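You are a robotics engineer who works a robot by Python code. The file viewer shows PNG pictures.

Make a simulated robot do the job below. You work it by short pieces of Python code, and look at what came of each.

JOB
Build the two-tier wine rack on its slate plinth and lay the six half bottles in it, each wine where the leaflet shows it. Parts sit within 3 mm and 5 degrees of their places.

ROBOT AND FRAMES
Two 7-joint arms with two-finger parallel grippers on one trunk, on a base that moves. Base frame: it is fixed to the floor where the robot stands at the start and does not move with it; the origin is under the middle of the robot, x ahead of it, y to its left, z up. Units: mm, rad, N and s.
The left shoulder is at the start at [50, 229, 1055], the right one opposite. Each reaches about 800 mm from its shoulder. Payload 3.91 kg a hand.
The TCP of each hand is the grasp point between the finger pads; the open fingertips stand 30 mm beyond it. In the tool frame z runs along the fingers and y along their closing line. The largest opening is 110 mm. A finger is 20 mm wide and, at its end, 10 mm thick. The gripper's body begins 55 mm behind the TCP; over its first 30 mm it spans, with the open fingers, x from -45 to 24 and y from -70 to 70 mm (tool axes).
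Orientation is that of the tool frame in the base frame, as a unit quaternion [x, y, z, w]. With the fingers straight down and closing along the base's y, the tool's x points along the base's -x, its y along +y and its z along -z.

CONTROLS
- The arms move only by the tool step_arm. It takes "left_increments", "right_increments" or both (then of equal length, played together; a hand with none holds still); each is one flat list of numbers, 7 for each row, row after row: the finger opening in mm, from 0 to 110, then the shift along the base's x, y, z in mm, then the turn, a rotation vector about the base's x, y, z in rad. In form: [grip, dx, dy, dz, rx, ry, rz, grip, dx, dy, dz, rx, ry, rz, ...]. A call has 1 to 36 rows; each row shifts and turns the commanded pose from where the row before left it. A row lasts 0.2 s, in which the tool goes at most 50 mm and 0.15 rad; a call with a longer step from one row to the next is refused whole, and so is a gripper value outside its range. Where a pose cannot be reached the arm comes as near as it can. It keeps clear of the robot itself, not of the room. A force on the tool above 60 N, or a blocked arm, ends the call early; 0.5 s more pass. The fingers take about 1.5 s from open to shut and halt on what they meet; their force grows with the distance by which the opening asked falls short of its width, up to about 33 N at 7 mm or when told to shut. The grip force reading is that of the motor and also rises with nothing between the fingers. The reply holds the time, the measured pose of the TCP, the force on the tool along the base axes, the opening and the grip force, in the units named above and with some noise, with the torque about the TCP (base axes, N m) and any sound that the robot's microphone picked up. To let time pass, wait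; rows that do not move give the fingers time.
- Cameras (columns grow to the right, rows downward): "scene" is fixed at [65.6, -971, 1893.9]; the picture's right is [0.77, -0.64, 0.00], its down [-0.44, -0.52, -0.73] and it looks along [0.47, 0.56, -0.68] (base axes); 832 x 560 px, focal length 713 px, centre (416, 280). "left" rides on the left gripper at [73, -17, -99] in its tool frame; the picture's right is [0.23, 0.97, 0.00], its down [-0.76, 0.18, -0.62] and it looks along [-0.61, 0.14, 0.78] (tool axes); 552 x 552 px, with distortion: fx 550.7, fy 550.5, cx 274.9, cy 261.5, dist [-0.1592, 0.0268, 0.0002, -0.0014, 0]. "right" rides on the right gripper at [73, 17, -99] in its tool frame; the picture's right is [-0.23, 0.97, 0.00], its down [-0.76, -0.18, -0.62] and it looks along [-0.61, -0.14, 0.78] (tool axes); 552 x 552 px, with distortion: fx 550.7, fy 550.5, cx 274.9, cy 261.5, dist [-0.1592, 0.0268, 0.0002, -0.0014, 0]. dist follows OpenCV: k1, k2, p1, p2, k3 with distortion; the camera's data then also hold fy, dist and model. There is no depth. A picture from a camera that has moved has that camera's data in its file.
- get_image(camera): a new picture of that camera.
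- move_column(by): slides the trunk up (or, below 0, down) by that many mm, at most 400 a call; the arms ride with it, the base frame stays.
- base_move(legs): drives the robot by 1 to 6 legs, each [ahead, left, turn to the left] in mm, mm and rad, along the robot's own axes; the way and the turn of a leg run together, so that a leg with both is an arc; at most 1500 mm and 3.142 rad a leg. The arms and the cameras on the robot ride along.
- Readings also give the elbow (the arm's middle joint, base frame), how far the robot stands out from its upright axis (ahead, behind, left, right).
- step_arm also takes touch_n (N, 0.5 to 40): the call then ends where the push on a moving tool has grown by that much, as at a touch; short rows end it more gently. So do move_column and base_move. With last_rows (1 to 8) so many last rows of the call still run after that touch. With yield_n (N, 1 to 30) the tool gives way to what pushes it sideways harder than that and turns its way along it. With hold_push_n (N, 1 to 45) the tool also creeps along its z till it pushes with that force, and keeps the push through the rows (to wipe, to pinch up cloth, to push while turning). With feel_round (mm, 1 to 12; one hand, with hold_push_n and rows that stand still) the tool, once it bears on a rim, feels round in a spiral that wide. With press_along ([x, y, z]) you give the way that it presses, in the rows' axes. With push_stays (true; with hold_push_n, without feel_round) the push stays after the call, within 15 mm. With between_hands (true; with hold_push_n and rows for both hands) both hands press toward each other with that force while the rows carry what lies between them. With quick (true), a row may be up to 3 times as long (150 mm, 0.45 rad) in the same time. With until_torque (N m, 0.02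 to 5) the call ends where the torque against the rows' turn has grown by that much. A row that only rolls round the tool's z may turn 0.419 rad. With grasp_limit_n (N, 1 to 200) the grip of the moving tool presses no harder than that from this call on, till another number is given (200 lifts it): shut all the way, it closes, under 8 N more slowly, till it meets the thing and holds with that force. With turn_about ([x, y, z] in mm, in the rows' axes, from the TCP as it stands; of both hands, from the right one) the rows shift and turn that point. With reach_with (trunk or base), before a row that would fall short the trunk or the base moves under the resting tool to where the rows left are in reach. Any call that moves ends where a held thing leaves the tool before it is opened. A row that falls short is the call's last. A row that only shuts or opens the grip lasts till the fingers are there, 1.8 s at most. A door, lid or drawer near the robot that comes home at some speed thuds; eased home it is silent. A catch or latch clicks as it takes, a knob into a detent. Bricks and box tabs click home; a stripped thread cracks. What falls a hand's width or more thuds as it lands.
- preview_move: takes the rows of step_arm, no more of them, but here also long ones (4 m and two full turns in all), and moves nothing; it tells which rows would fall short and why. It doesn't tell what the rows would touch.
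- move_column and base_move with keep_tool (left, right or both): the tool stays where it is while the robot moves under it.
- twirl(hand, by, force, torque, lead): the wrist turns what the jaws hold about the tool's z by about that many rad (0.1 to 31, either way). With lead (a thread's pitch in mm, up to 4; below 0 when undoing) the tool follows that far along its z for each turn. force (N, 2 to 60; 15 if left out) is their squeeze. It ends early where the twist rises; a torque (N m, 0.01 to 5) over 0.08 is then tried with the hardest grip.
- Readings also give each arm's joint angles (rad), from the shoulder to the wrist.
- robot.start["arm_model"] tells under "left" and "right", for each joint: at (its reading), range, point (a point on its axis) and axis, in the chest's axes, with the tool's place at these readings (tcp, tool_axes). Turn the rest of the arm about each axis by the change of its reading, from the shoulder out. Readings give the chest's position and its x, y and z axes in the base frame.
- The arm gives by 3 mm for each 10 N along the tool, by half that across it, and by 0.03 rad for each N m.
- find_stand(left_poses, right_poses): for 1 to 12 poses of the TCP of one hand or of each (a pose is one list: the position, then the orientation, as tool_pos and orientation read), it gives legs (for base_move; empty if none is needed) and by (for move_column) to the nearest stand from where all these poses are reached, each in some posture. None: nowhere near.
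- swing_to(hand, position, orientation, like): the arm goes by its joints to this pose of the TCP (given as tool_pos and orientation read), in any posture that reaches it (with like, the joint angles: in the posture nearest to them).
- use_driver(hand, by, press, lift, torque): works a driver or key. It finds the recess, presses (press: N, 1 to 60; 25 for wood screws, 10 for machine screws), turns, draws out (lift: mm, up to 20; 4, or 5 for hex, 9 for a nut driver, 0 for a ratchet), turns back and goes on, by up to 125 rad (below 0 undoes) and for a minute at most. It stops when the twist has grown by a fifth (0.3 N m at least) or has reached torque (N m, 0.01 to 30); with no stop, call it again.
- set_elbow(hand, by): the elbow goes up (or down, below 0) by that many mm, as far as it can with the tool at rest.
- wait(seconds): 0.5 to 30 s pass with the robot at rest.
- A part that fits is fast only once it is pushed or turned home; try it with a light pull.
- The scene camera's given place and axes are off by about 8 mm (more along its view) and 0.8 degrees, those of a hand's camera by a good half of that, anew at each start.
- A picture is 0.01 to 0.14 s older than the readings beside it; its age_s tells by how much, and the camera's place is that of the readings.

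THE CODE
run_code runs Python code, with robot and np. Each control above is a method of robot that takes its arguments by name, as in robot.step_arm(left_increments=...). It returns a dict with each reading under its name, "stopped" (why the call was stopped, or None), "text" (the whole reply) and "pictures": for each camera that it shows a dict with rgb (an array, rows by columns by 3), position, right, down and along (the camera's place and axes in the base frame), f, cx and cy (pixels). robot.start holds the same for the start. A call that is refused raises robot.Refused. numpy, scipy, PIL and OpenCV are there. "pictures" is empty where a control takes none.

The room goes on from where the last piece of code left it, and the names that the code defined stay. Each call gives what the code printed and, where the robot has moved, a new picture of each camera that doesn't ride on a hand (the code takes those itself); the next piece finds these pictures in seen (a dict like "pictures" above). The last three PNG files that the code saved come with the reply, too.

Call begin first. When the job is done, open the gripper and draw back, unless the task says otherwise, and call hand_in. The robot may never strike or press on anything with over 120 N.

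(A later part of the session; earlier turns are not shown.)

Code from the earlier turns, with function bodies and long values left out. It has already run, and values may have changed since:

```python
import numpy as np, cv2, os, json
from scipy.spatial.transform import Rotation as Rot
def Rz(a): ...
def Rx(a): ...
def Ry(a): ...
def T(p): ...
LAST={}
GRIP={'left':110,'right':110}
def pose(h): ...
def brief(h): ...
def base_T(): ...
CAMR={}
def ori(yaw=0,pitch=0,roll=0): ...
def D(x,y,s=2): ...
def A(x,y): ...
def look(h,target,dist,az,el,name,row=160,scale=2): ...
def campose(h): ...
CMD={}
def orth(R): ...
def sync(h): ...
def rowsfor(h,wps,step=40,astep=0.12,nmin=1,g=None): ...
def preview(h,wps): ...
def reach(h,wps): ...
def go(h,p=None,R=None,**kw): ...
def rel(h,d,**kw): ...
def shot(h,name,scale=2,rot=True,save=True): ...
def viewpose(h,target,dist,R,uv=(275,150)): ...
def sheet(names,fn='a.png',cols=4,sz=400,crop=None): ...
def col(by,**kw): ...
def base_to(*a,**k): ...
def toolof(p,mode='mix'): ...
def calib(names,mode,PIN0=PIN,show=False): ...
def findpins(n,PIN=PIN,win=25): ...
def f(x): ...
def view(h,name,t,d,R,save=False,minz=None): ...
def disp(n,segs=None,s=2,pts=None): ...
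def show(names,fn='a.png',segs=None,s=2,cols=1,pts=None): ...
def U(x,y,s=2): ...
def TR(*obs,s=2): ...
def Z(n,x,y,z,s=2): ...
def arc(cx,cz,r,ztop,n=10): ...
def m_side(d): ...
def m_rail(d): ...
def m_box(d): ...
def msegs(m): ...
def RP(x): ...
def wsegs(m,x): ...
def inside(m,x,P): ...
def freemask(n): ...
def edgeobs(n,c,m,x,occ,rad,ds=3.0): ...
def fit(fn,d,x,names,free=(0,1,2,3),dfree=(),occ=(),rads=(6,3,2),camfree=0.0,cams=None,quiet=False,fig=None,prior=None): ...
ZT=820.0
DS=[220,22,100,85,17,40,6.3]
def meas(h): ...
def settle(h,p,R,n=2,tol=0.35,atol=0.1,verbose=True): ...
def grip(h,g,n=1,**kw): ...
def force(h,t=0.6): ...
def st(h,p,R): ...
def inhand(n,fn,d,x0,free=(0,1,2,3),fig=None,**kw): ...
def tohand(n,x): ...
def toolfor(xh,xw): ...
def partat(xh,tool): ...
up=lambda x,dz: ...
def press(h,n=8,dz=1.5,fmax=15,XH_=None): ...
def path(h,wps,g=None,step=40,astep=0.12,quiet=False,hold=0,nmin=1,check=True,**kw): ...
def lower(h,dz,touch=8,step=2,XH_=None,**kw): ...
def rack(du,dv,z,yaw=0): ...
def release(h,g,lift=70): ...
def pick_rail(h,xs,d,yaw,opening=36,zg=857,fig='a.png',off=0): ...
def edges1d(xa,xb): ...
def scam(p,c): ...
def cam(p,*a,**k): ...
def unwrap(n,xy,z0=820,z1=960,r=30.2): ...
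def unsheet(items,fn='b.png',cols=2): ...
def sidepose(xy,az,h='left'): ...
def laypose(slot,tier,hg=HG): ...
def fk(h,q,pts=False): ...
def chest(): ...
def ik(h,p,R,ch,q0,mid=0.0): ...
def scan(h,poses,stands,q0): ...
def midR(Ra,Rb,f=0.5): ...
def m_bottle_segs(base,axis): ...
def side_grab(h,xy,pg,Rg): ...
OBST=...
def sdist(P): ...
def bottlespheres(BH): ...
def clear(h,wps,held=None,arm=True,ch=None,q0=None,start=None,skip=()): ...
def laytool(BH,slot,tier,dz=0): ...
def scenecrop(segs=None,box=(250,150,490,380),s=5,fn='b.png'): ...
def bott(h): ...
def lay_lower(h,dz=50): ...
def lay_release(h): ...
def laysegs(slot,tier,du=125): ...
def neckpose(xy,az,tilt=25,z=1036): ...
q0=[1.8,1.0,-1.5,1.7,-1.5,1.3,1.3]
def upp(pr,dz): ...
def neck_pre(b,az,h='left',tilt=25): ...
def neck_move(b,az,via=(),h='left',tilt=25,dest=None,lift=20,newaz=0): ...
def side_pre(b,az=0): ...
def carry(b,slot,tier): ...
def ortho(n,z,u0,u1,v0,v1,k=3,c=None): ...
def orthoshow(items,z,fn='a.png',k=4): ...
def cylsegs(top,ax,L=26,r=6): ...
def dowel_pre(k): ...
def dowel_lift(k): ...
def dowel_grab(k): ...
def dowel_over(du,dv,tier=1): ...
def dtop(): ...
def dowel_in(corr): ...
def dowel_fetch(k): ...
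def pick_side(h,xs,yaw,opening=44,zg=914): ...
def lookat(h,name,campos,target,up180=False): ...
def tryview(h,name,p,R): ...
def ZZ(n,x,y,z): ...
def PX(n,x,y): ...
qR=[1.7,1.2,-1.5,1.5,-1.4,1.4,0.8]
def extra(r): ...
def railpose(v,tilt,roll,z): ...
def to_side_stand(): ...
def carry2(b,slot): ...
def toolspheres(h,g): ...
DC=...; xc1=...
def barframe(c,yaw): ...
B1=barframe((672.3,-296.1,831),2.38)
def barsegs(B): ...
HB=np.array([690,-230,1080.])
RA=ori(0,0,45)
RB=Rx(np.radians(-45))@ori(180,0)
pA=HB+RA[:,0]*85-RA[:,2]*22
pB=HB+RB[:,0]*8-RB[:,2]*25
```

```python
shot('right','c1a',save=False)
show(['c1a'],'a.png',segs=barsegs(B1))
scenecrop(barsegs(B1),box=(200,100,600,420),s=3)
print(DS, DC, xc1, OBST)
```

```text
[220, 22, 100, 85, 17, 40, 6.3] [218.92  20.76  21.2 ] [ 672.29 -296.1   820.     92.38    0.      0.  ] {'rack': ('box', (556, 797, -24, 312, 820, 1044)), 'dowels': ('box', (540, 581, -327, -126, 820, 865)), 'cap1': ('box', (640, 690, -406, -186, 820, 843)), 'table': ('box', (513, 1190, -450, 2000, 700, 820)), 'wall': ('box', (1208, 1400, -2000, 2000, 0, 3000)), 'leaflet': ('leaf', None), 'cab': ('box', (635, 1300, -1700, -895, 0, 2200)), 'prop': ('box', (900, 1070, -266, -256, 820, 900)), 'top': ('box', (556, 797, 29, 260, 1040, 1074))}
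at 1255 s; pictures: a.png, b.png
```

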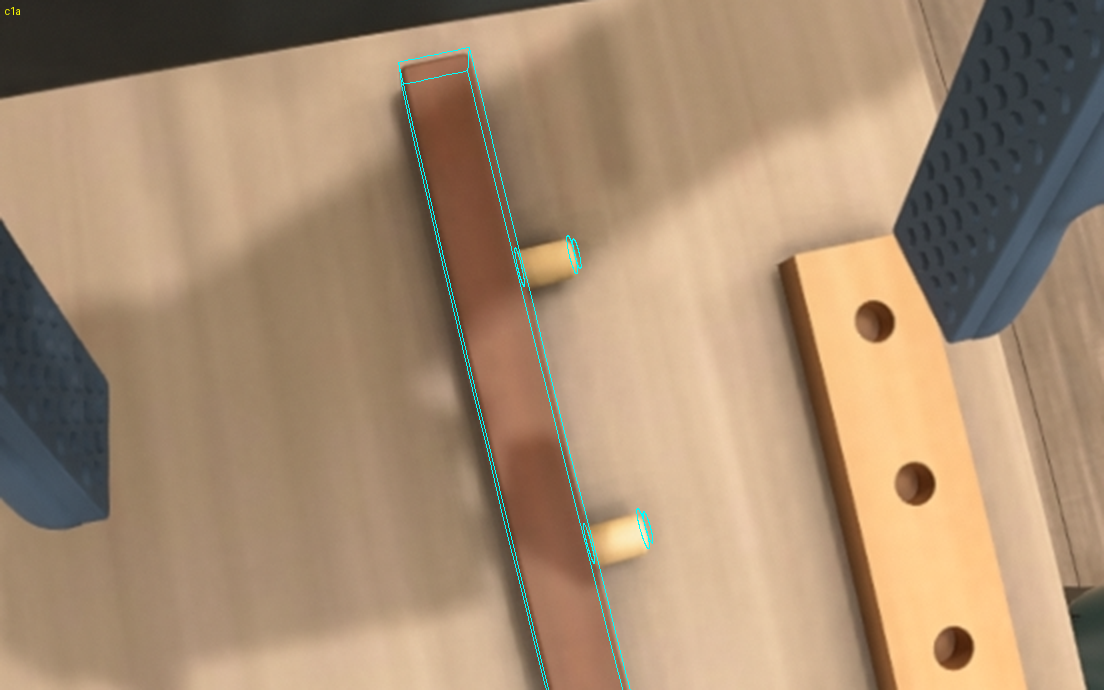

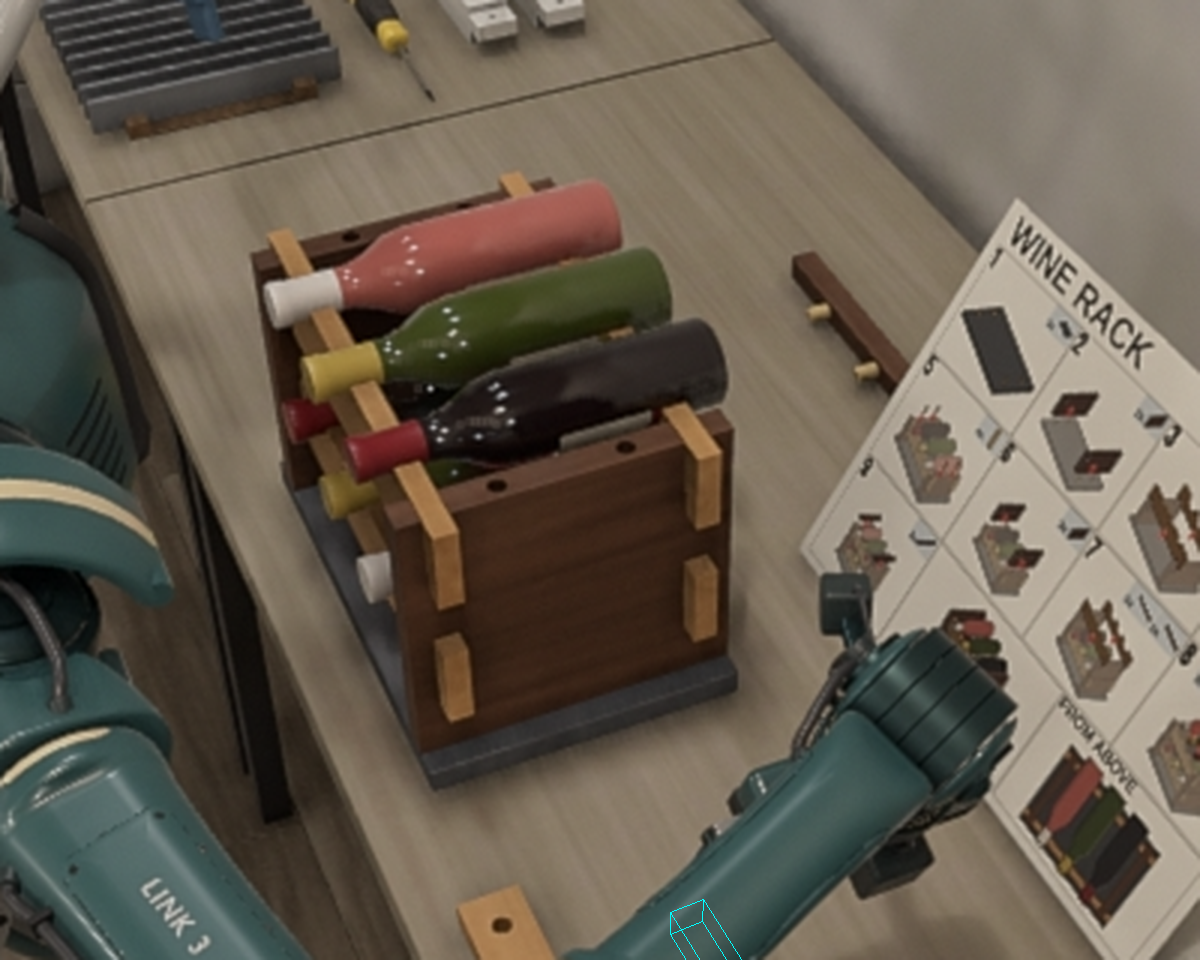

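```python
print(T(LAST['right_elbow']),T(LAST['left_elbow']))
rel('right',[0,60,60],quiet=True)
base_to(215,-230,0)
print(base_T(),pose('left')[0],pose('right')[0],T(LAST['right_elbow']),T(LAST['left_elbow']))
col(-60)
RG=ori(-87.6,0)
pG=B1[0]+B1[1][:,0]*85+[0,0,22]
print(pG,RG,B1[1])
clear('right',[(pG+[0,0,90],RG)])
print(preview('right',[(pG+[0,0,90],RG),(pG,RG)])['text'])
```

```text
[ 397.6  -492.48 1190.  ] [ 370.28  569.23 1256.2 ]
base [ 211.71 -233.21    0.  ] None [479.0, 295.0, 596.0, 584.0]
[ 211.71 -233.21    0.  ] [ 563.95  130.06 1194.4 ] [ 625.42 -521.   1102.  ] [ 377.2  -749.91 1198.2 ] [ 309.46  298.16 1260.2 ]
chest [146.0, -283.7, 1149.0] [-367.0, 136.0] None
[ 668.77 -211.17  853.  ] [[-0.04  1.    0.  ]
 [ 1.    0.04  0.  ]
 [ 0.    0.   -1.  ]] [[-0.04  0.    1.  ]
 [ 1.   -0.    0.04]
 [ 0.    1.    0.  ]]
clearance [(('hand', 'dowels'), 53), (('hand', 'cap1'), 76), (('hand', 'rack'), 81), (('hand', 'table'), 93), (('hand', 'top'), 133)] joint margin 0.56
every row is in reach
at 1260 s; pictures: scene
```

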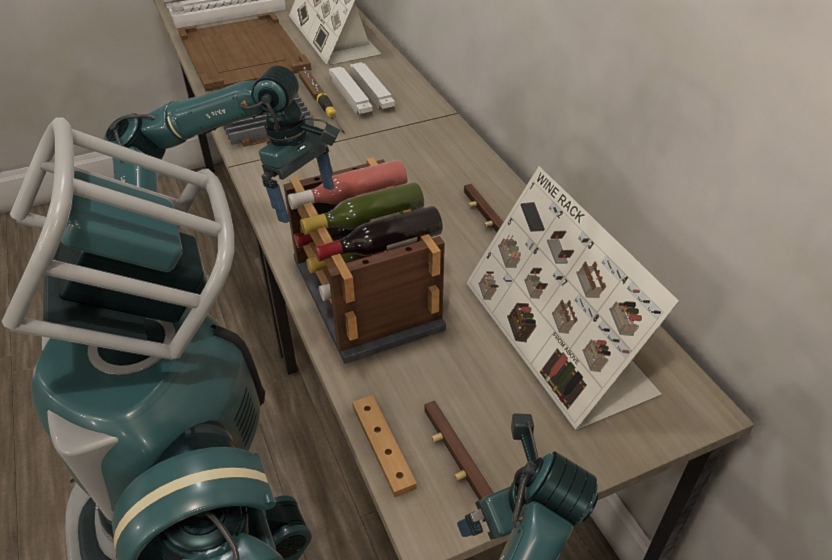

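```python
rel('left',[0,0,70],quiet=True)
path('right',[(pG+[0,-60,190],RG),(pG+[0,0,80],RG)],g=52)
shot('right','c1b',save=False)
xc1b,_=fit(m_box,DC,xc1,['c1b'],free=(0,1,3))
show(['c1b'],'a.png',segs=barsegs(B1))
```

```text
right p=[ 667.61 -210.29  932.  ] z=[-0.002, 0.001, -1.0] y=[0.999, 0.039, -0.002] F=[-0.23 -0.27  1.4 ] open=52.6 gf=0.0 stop=None
   err [-1.16  0.88 -1.  ] [ 0.07  0.09 -0.19]
pose [ 673.53 -295.72  820.     93.24    0.      0.  ] dims  n 132 med px 0.64 off
at 1264 s; pictures: scene, a.png
```

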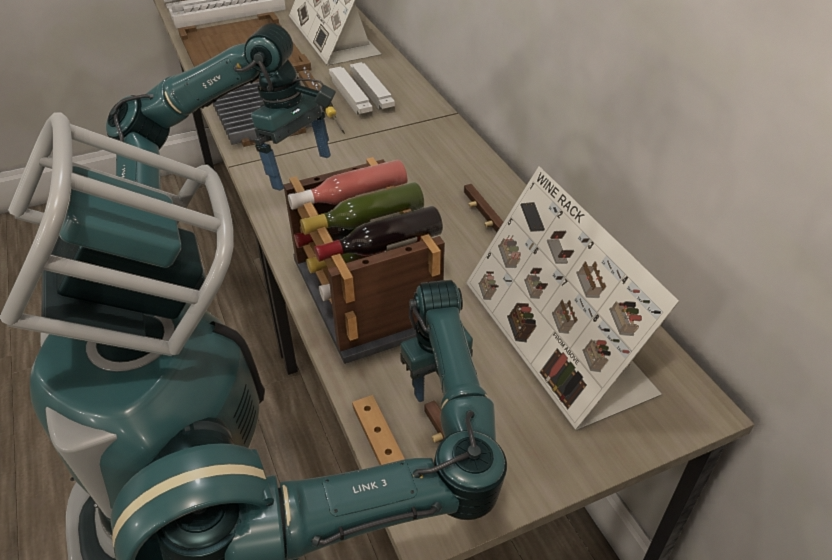

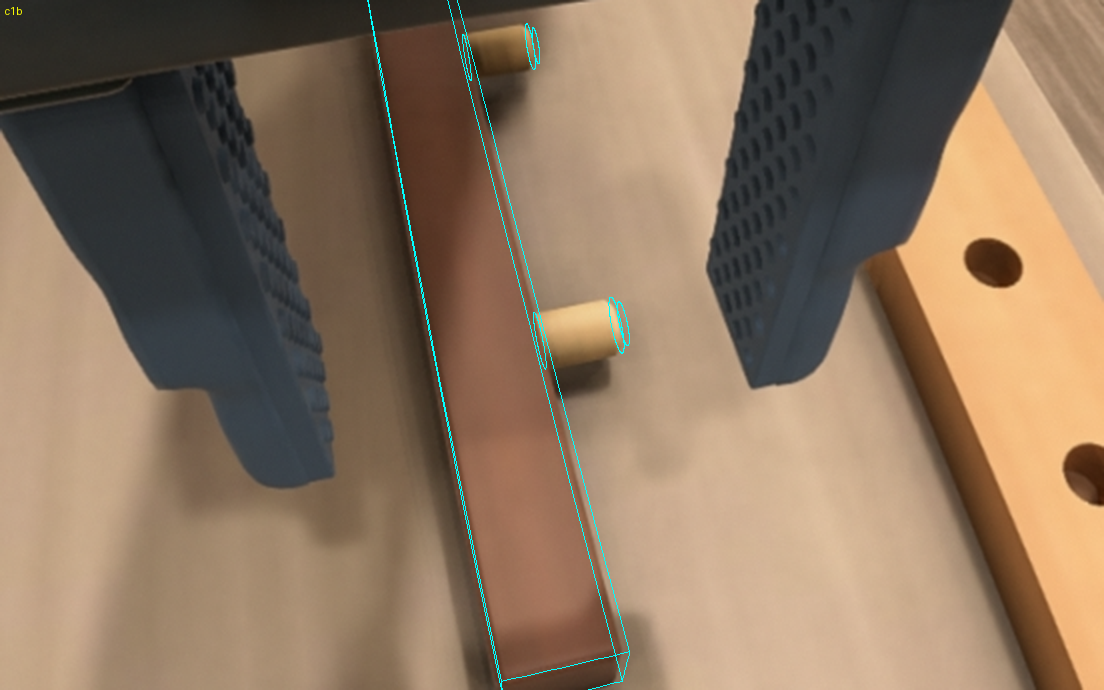

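```python
pG2=pG+[0.7,0,0.5]
go('right',pG2+[0,0,25],RG,quiet=True)
r=go('right',pG2,RG,step=5,touch_n=6,check=False)
settle('right',pG2,RG,1)
grip('right',0,grasp_limit_n=200)
print(force('right'))
shot('right','c1c',save=False)
rel('right',[0,0,30],step=8)
print(force('right'))
shot('right','c1d',save=False)
show(['c1c','c1d'],'a.png',s=1.5)
```

```text
right p=[ 670.73 -210.66  852.3 ] z=[-0.003, 0.002, -1.0] y=[0.999, 0.04, -0.003] F=[ 0.36  0.2  -0.7 ] open=52.6 gf=0.1 stop=None
   err [ 1.26  0.51 -1.2 ] [ 0.13  0.19 -0.1 ]
settled right [ 668.81 -212.27  853.27] err [-0.66 -1.1  -0.23] [ 0.23  0.07 -0.15]
right p=[ 668.33 -211.75  853.  ] z=[0.007, -0.0, -1.0] y=[0.999, 0.04, 0.007] F=[0.63 0.7  0.  ] open=21.1 gf=33.0 stop=None
(array([-0.42,  0.3 ,  0.16]), array([ 0.01,  0.04, -0.03]))
right p=[ 667.76 -211.91  883.9 ] z=[0.005, -0.004, -1.0] y=[0.999, 0.04, 0.005] F=[-0.18 -0.47 -1.4 ] open=21.1 gf=32.9 stop=None
   err [-0.29 -0.79 -1.  ] [-0.06 -0.17 -0.16]
(array([ 0.11, -0.01, -0.69]), array([0.07, 0.01, 0.01]))
at 1270 s; pictures: scene, a.png
```

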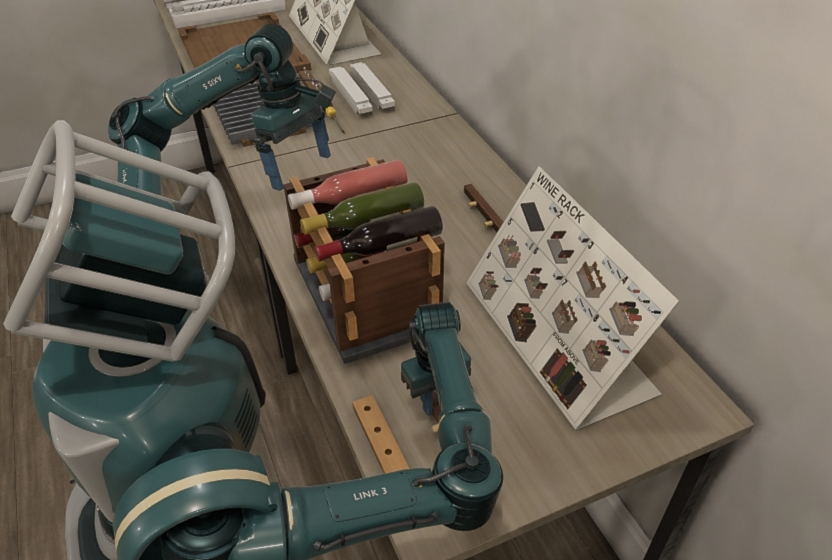

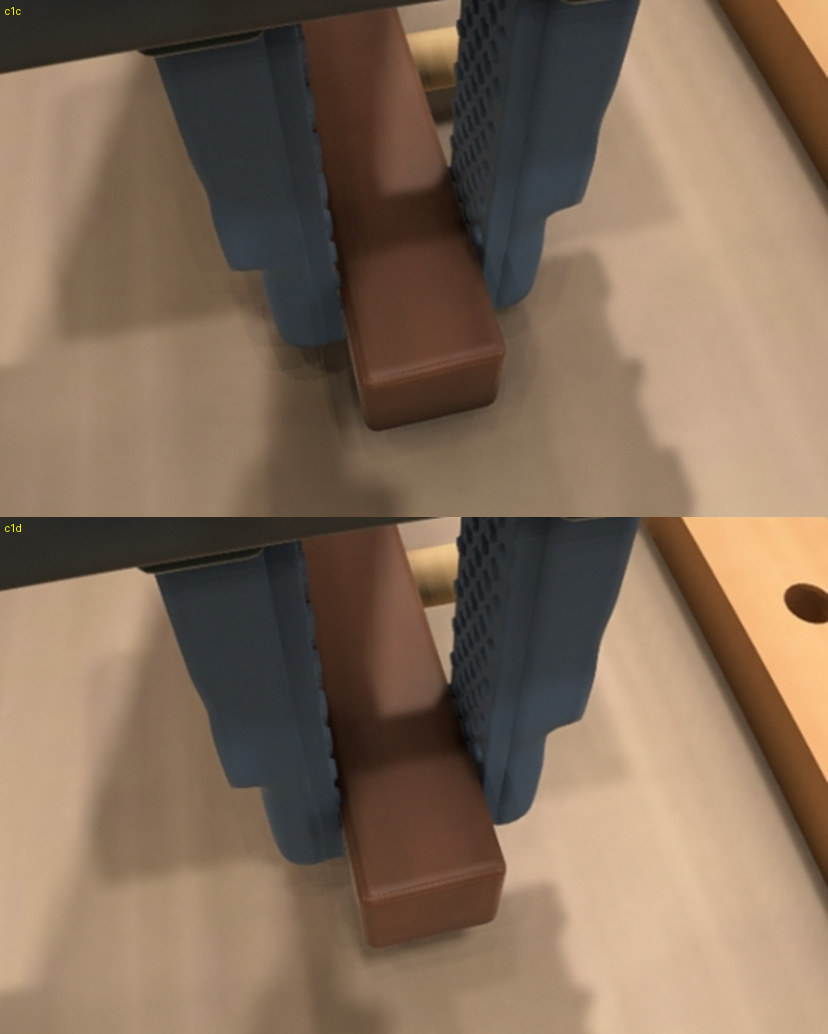

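```python
OBST.pop('cap1',None)
HELD=np.array([(x,0,22,16) for x in np.linspace(25,-195,12)]+[(-43,-22,22,8),(-127,-22,22,8)],float)
HB=np.array([690,-230,1080.]); RA=ori(0,0,45); pA=HB+RA[:,0]*85-RA[:,2]*22
RB=Rx(np.radians(-45))@ori(180,0); pB=HB+RB[:,0]*8-RB[:,2]*25
print(RA.round(2),pA,RB.round(2),pB)
wp=[(np.array([650,-225,1060.]),RG),(np.array([620,-240,1090.]),ori(-40,0,15)),(pA,RA)]
clear('right',wp,HELD)
path('right',wp)
print(T(LAST['right_elbow']),LAST['right_joint angles'])
```

```text
[[-1.    0.    0.  ]
 [ 0.    0.71  0.71]
 [ 0.    0.71 -0.71]] [ 605.   -245.56 1095.56] [[ 1.   -0.    0.  ]
 [-0.   -0.71 -0.71]
 [ 0.    0.71 -0.71]] [ 698.   -212.32 1097.68]
clearance [(('held', 'table'), 51), (('hand', 'table'), 59), (('held', 'dowels'), 60), (('hand', 'dowels'), 62), (('hand', 'rack'), 82)] joint margin 0.49
right p=[ 604.35 -246.87 1094.7 ] z=[0.0, 0.71, -0.704] y=[-0.002, 0.704, 0.71] F=[ 0.12 -0.8  -1.3 ] open=21.1 gf=33.2 stop=None
   err [-0.65 -1.32 -0.86] [ 0.27 -0.09  0.09]
[ 519.85 -642.5  1103.5 ] [1.384, 0.667, -1.047, 2.016, -1.34, 1.232, -1.813]
at 1275 s; pictures: scene
```

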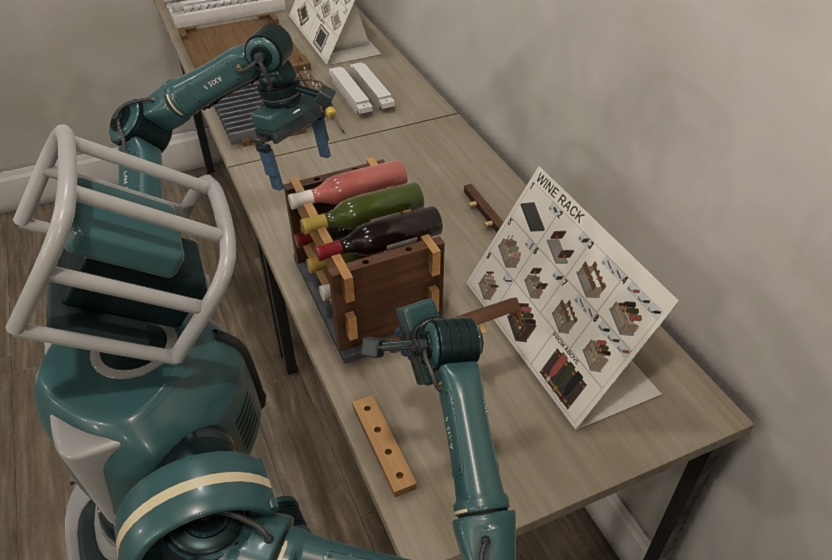

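```python
print(CMD['left'][0])
wp=[(np.array([660,0,1215.]),midR(CMD['left'][1],RB,0.5)),(pB-RB[:,2]*110,RB)]
clear('left',wp)
print(preview('left',wp+[(pB,RB)])['text'])
path('left',wp,g=56)
def barA(h='right',xb=85,dz=22):
    t,R=meas(h); 
    # bar x = tool x, bar z = tool y, bar y = -tool z
    return t-R[:,0]*xb+R[:,2]*dz, np.stack([R[:,0],-R[:,2],R[:,1]],1)
BA=barA(dz=22.3,xb=84)
shot('left','h1a',save=False); shot('right','h1b',save=False)
show(['h1a','h1b'],'a.png',segs=barsegs(BA),s=1.7)
print(BA, T(LAST['left_elbow']))
```

```text
[ 563.16  130.02 1206.15]
clearance [(('hand', 'top'), 78), (('hand', 'rack'), 87), (('arm', 'top'), 100), (('arm', 'rack'), 127), (('hand', 'dowels'), 269)] joint margin 0.18
every row is in reach
left p=[ 698.62 -134.37 1174.9 ] z=[-0.001, -0.71, -0.704] y=[0.005, -0.704, 0.71] F=[-1.29  0.16  0.3 ] open=56.3 gf=0.1 stop=None
   err [ 0.62  0.18 -0.56] [-0.25  0.25  0.16]
(array([ 689.77, -230.56, 1079.29]), array([[-1.  , -0.  , -0.  ],
       [ 0.  , -0.71,  0.71],
       [-0.  ,  0.71,  0.71]])) [ 465.87  183.72 1282.5 ]
at 1277 s; pictures: scene, a.png
```

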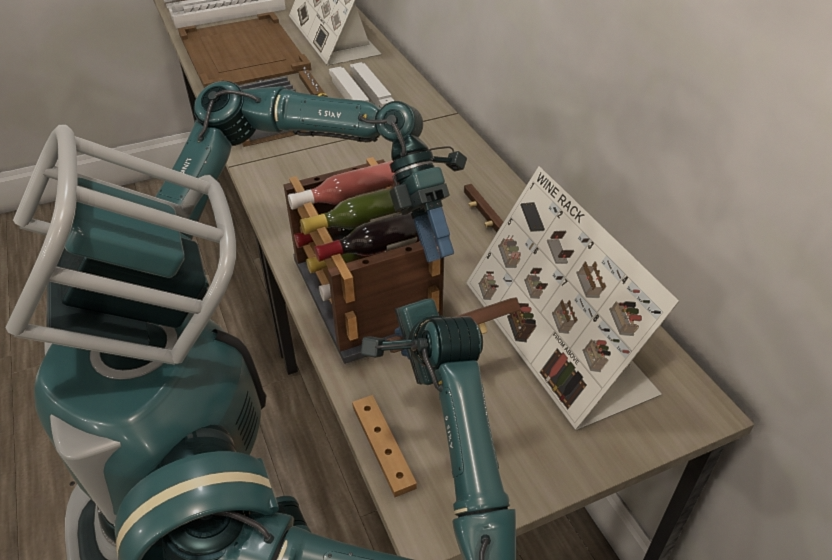

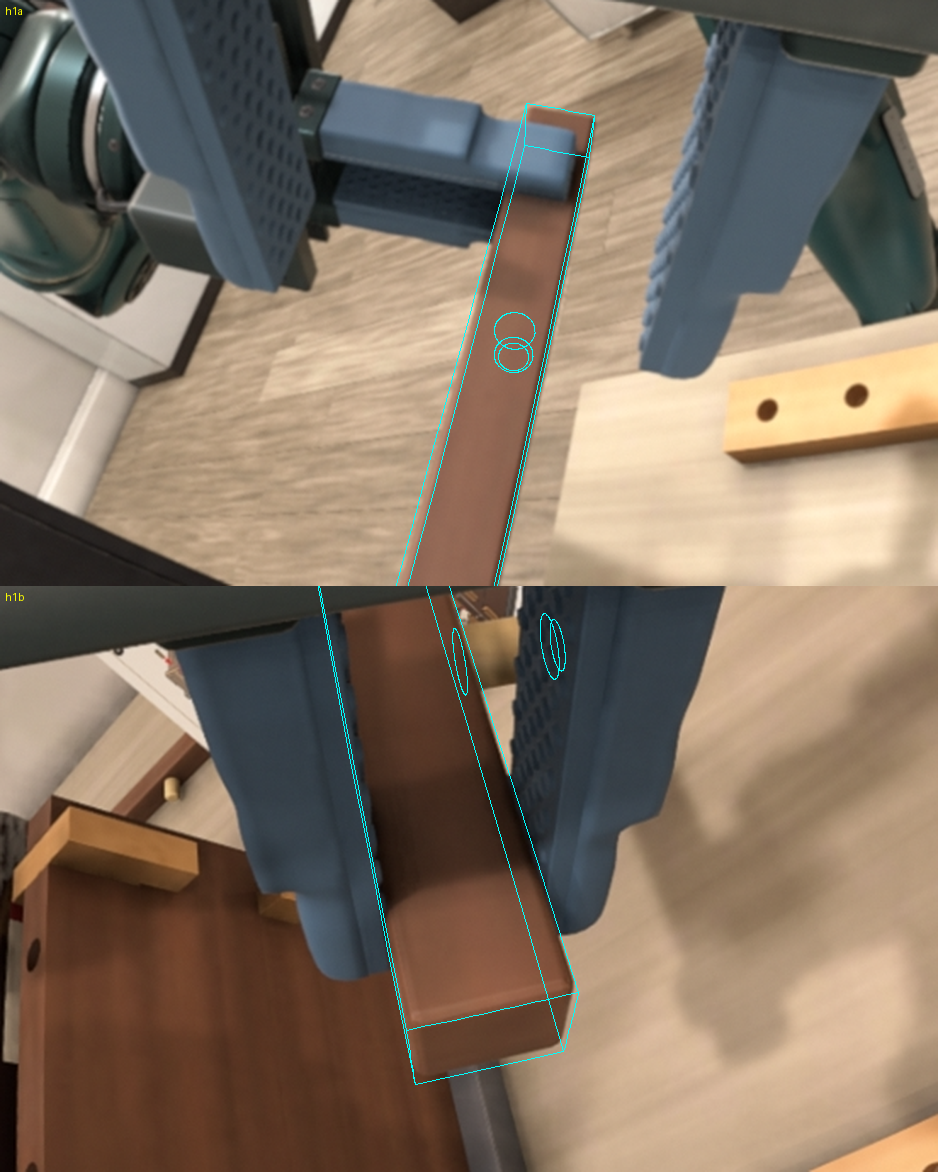

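```python
BA=barA(dz=22.3,xb=85)
c,Rb=BA
RB2=np.stack([-Rb[:,0],Rb[:,1],-Rb[:,2]],1); print(RB2.round(3),np.linalg.det(RB2))
pB2=c+RB2[:,0]*8-RB2[:,2]*25
go('left',pB2-RB2[:,2]*50,RB2,quiet=True)
r=go('left',pB2,RB2,step=8,touch_n=5,check=False)
settle('left',pB2,RB2,2)
shot('left','h1c',save=False); shot('right','h1d',save=False)
show(['h1c','h1d'],'a.png',segs=barsegs(BA),s=1.7)
```

```text
[[ 1.   -0.    0.  ]
 [-0.   -0.71 -0.71]
 [ 0.    0.71 -0.71]] 0.9999999999999992
left p=[ 695.98 -212.18 1095.5 ] z=[-0.001, -0.709, -0.706] y=[0.001, -0.706, 0.709] F=[-0.22  0.04  0.7 ] open=56.3 gf=0.1 stop=None
   err [-2.78  0.74 -1.52] [-0.23  0.17  0.07]
settled left [ 699.   -213.04 1096.43] err [ 0.23 -0.11 -0.59] [ 0.05 -0.22 -0.22]
at 1282 s; pictures: scene, a.png
```

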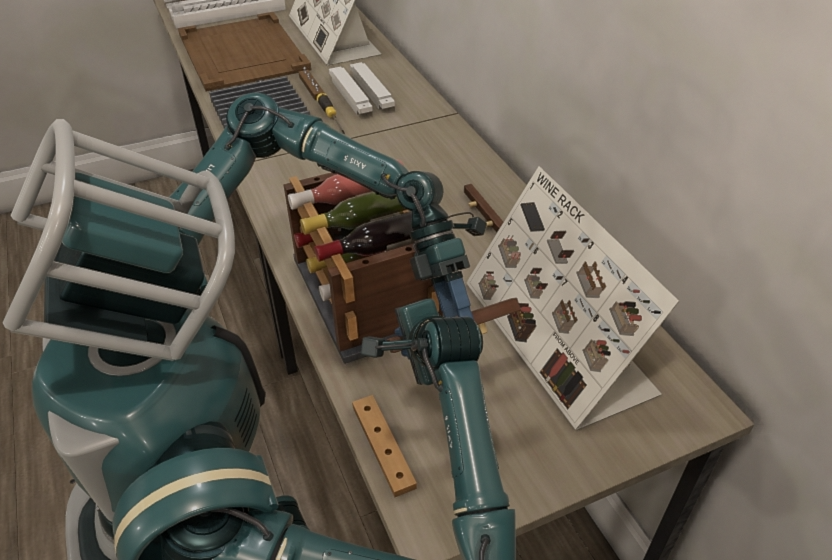

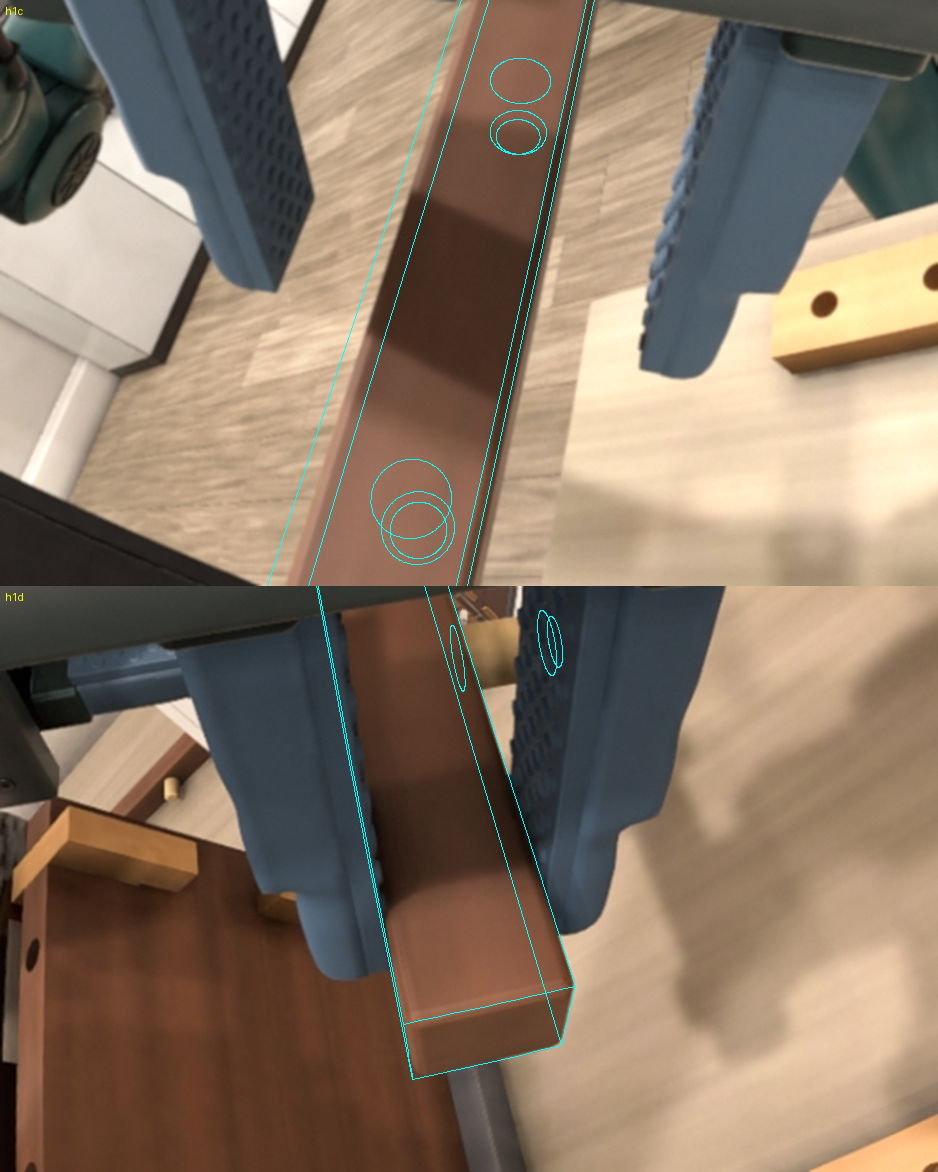

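```python
pB3=pB2-RB2[:,1]*1.8
rel('left',-RB2[:,1]*1.8,quiet=True); settle('left',pB3,RB2,1)
grip('left',0,grasp_limit_n=200)
print(force('left'),force('right'))
tL0=meas('left'); tR0=meas('right')
assert 18<LAST['left_opening']<24
grip('right',56)
print(force('left'))
rel('right',-RA[:,2]*70,step=15,touch_n=6)
shot('left','h1e',save=False); shot('right','h1f',save=False)
show(['h1e','h1f'],'a.png',segs=barsegs(BA),s=1.7)
```

```text
settled left [ 699.21 -211.78 1095.65] err [ 0.44 -0.13 -0.09] [ 0.05 -0.18 -0.2 ]
left p=[ 698.89 -212.2  1095.9 ] z=[0.002, -0.705, -0.709] y=[-0.007, -0.709, 0.705] F=[ 0.15 -0.17  1.1 ] open=21.0 gf=32.9 stop=None
(array([-0.13, -0.24,  0.27]), array([-0.03,  0.02, -0.01])) (array([ 0.41,  0.4 , -1.03]), array([0.03, 0.05, 0.02]))
right p=[ 604.94 -246.39 1094.3 ] z=[0.003, 0.711, -0.704] y=[-0.001, 0.704, 0.711] F=[-0.02 -0.32  0.  ] open=56.0 gf=0.0 stop=None
(array([-0.2 , -0.04, -0.05]), array([ 0.03, -0.01,  0.  ]))
right p=[ 605.39 -295.3  1144.1 ] z=[0.001, 0.71, -0.704] y=[-0.0, 0.704, 0.71] F=[ 0.82 -0.7   0.4 ] open=56.0 gf=0.1 stop=None
   err [ 0.39 -0.24 -0.95] [ 0.26 -0.05 -0.02]
at 1290 s; pictures: scene, a.png
```

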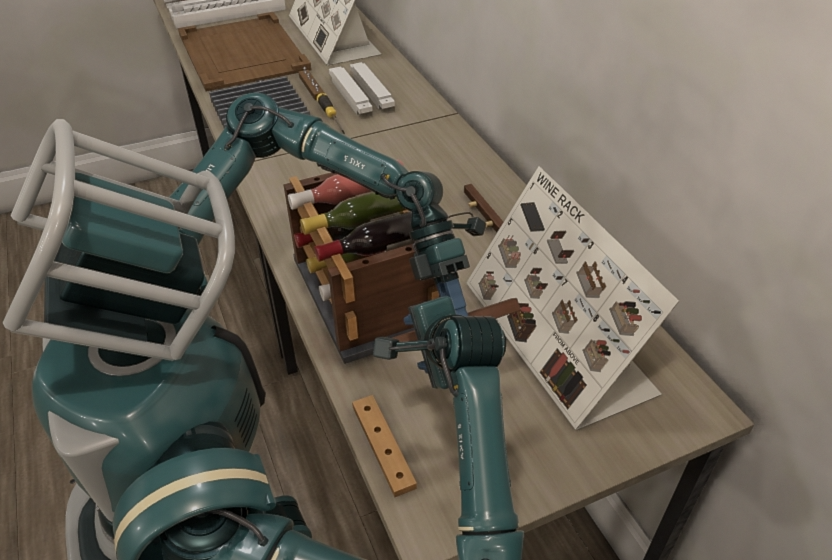

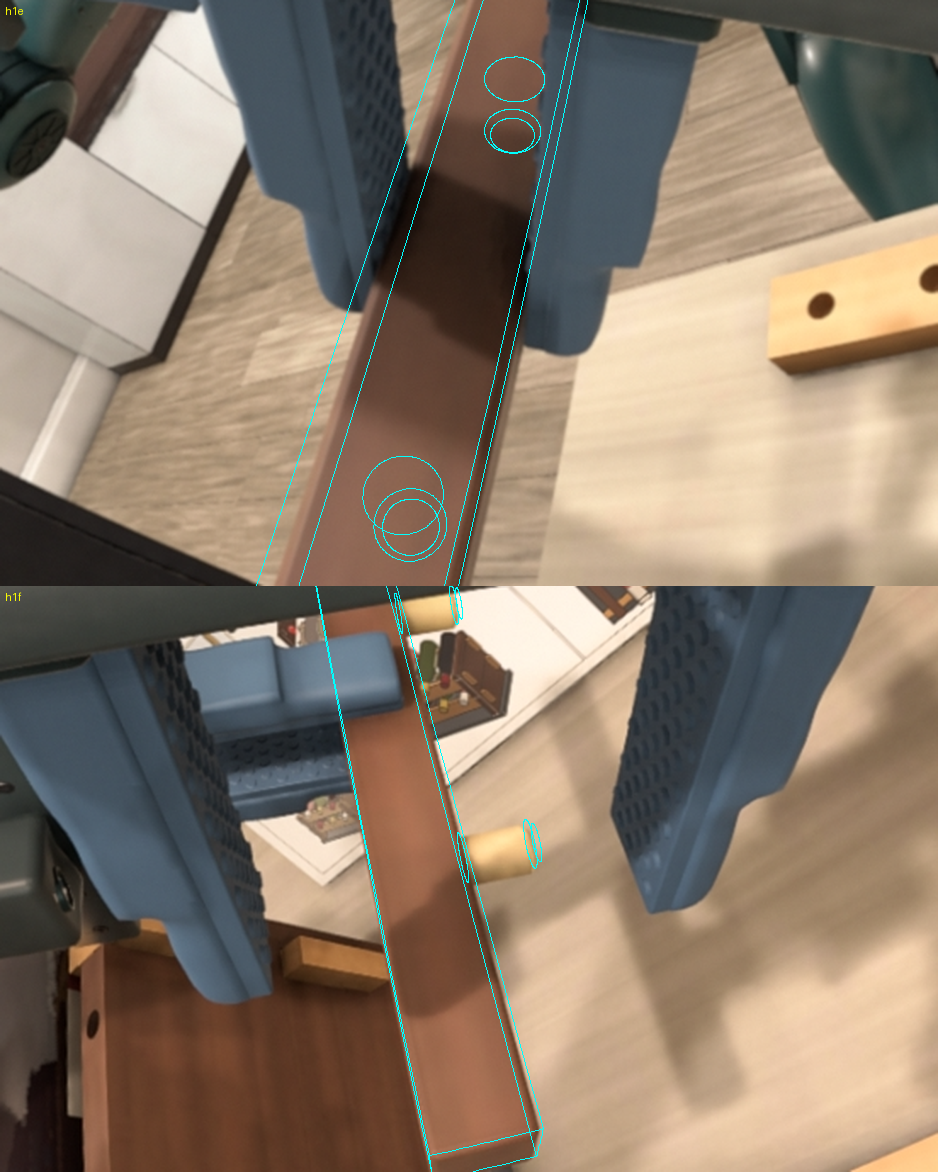

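```python
rel('right',-RA[:,2]*60,quiet=True)
R2=RA@Ry(np.radians(25))
print((R2@CAMR['right'][:,2]).round(2),(RA@CAMR['right'][:,2]).round(2))
p2=viewpose('right',BA[0],300,R2,uv=(275,130)); print(p2, CMD['right'][0])
go('right',p2,R2,quiet=True); shot('right','h1g',save=False)
shot('left','h1h',save=False)
def bar2x(B):
    c,R=B; return np.r_[c-R[:,2]*10.6,Rot.from_matrix(R).as_euler('ZYX',degrees=True)]
def x2bar(x):
    p,R=RP(x); return p+R[:,2]*10.6,R
x0=bar2x(BA); print(x0)
show(['h1g'],'a.png',segs=barsegs(BA))
```

```text
[ 0.22  0.58 -0.78] [ 0.61  0.45 -0.65]
[ 718.28 -347.98 1213.61] [ 605.   -337.48 1187.48]
[ 690.77 -238.04 1071.78  179.92    0.1    44.88]
at 1292 s; pictures: scene, a.png
```

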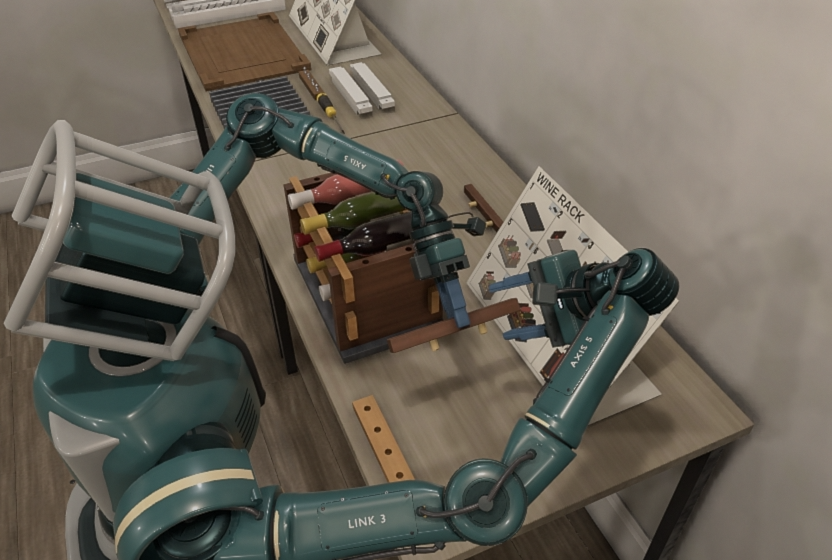

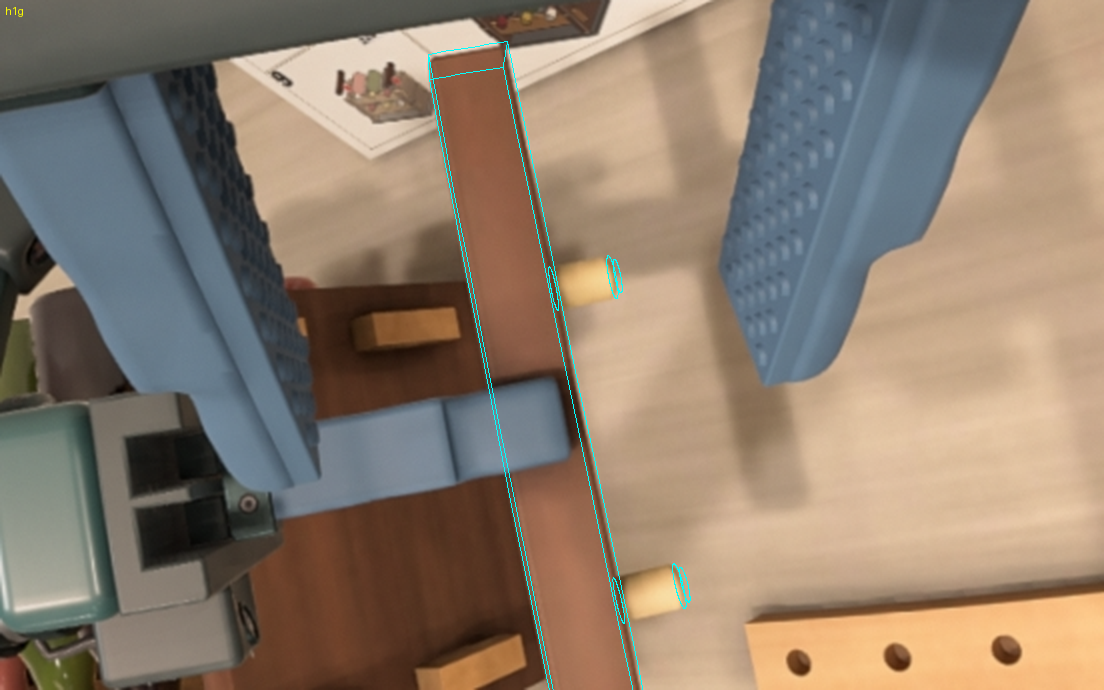

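```python
x0b=x0.copy(); x0b[:3]+=-BA[1][:,1]*2.0
xb,_=fit(m_box,DC,x0b,['h1f','h1g','h1h'],free=(0,1,2,3,4,5),camfree=0.6,fig='a.png')
XH=tohand('h1h',xb); print('XH',XH)
xb2,_=fit(m_box,DC,x0b,['h1f','h1g'],free=(0,1,2,3,4,5),camfree=0.3); print(tohand('h1h',xb2))
print('from handover', tohand('h1h',x0))
print(inhand('h1h',m_box,DC,[0,0,-35.6,0,0,0],free=(1,2,3)))
show(['h1f','h1g'],'b.png',segs=barsegs(x2bar(xb)),s=2)
```

```text
pose [ 689.95 -237.63 1072.04  180.52   -0.64   44.49] dims  n 324 med px 0.34 off [[0.7, 0.3, -0.7], [-0.8, 0.5, -0.6], [0.0, -0.8, 1.3]]
XH [  9.24   1.39 -34.77   1.2   -0.07  -0.33]
pose [ 688.08 -242.45 1077.79  179.7     0.34   45.65] dims  n 276 med px 0.25 off [[-0.1, -0.0, 0.1], [0.1, 0.0, -0.1]]
[ 11.05   8.87 -34.09  -0.07   0.05   0.82]
from handover [  8.41   1.49 -35.24   0.26   0.03   0.06]
pose [  0.    -1.06 -30.39   0.2    0.     0.  ] dims  n 51 med px 0.22 off 
[  0.    -1.06 -30.39   0.2    0.     0.  ]
at 1292 s; pictures: a.png, b.png
```

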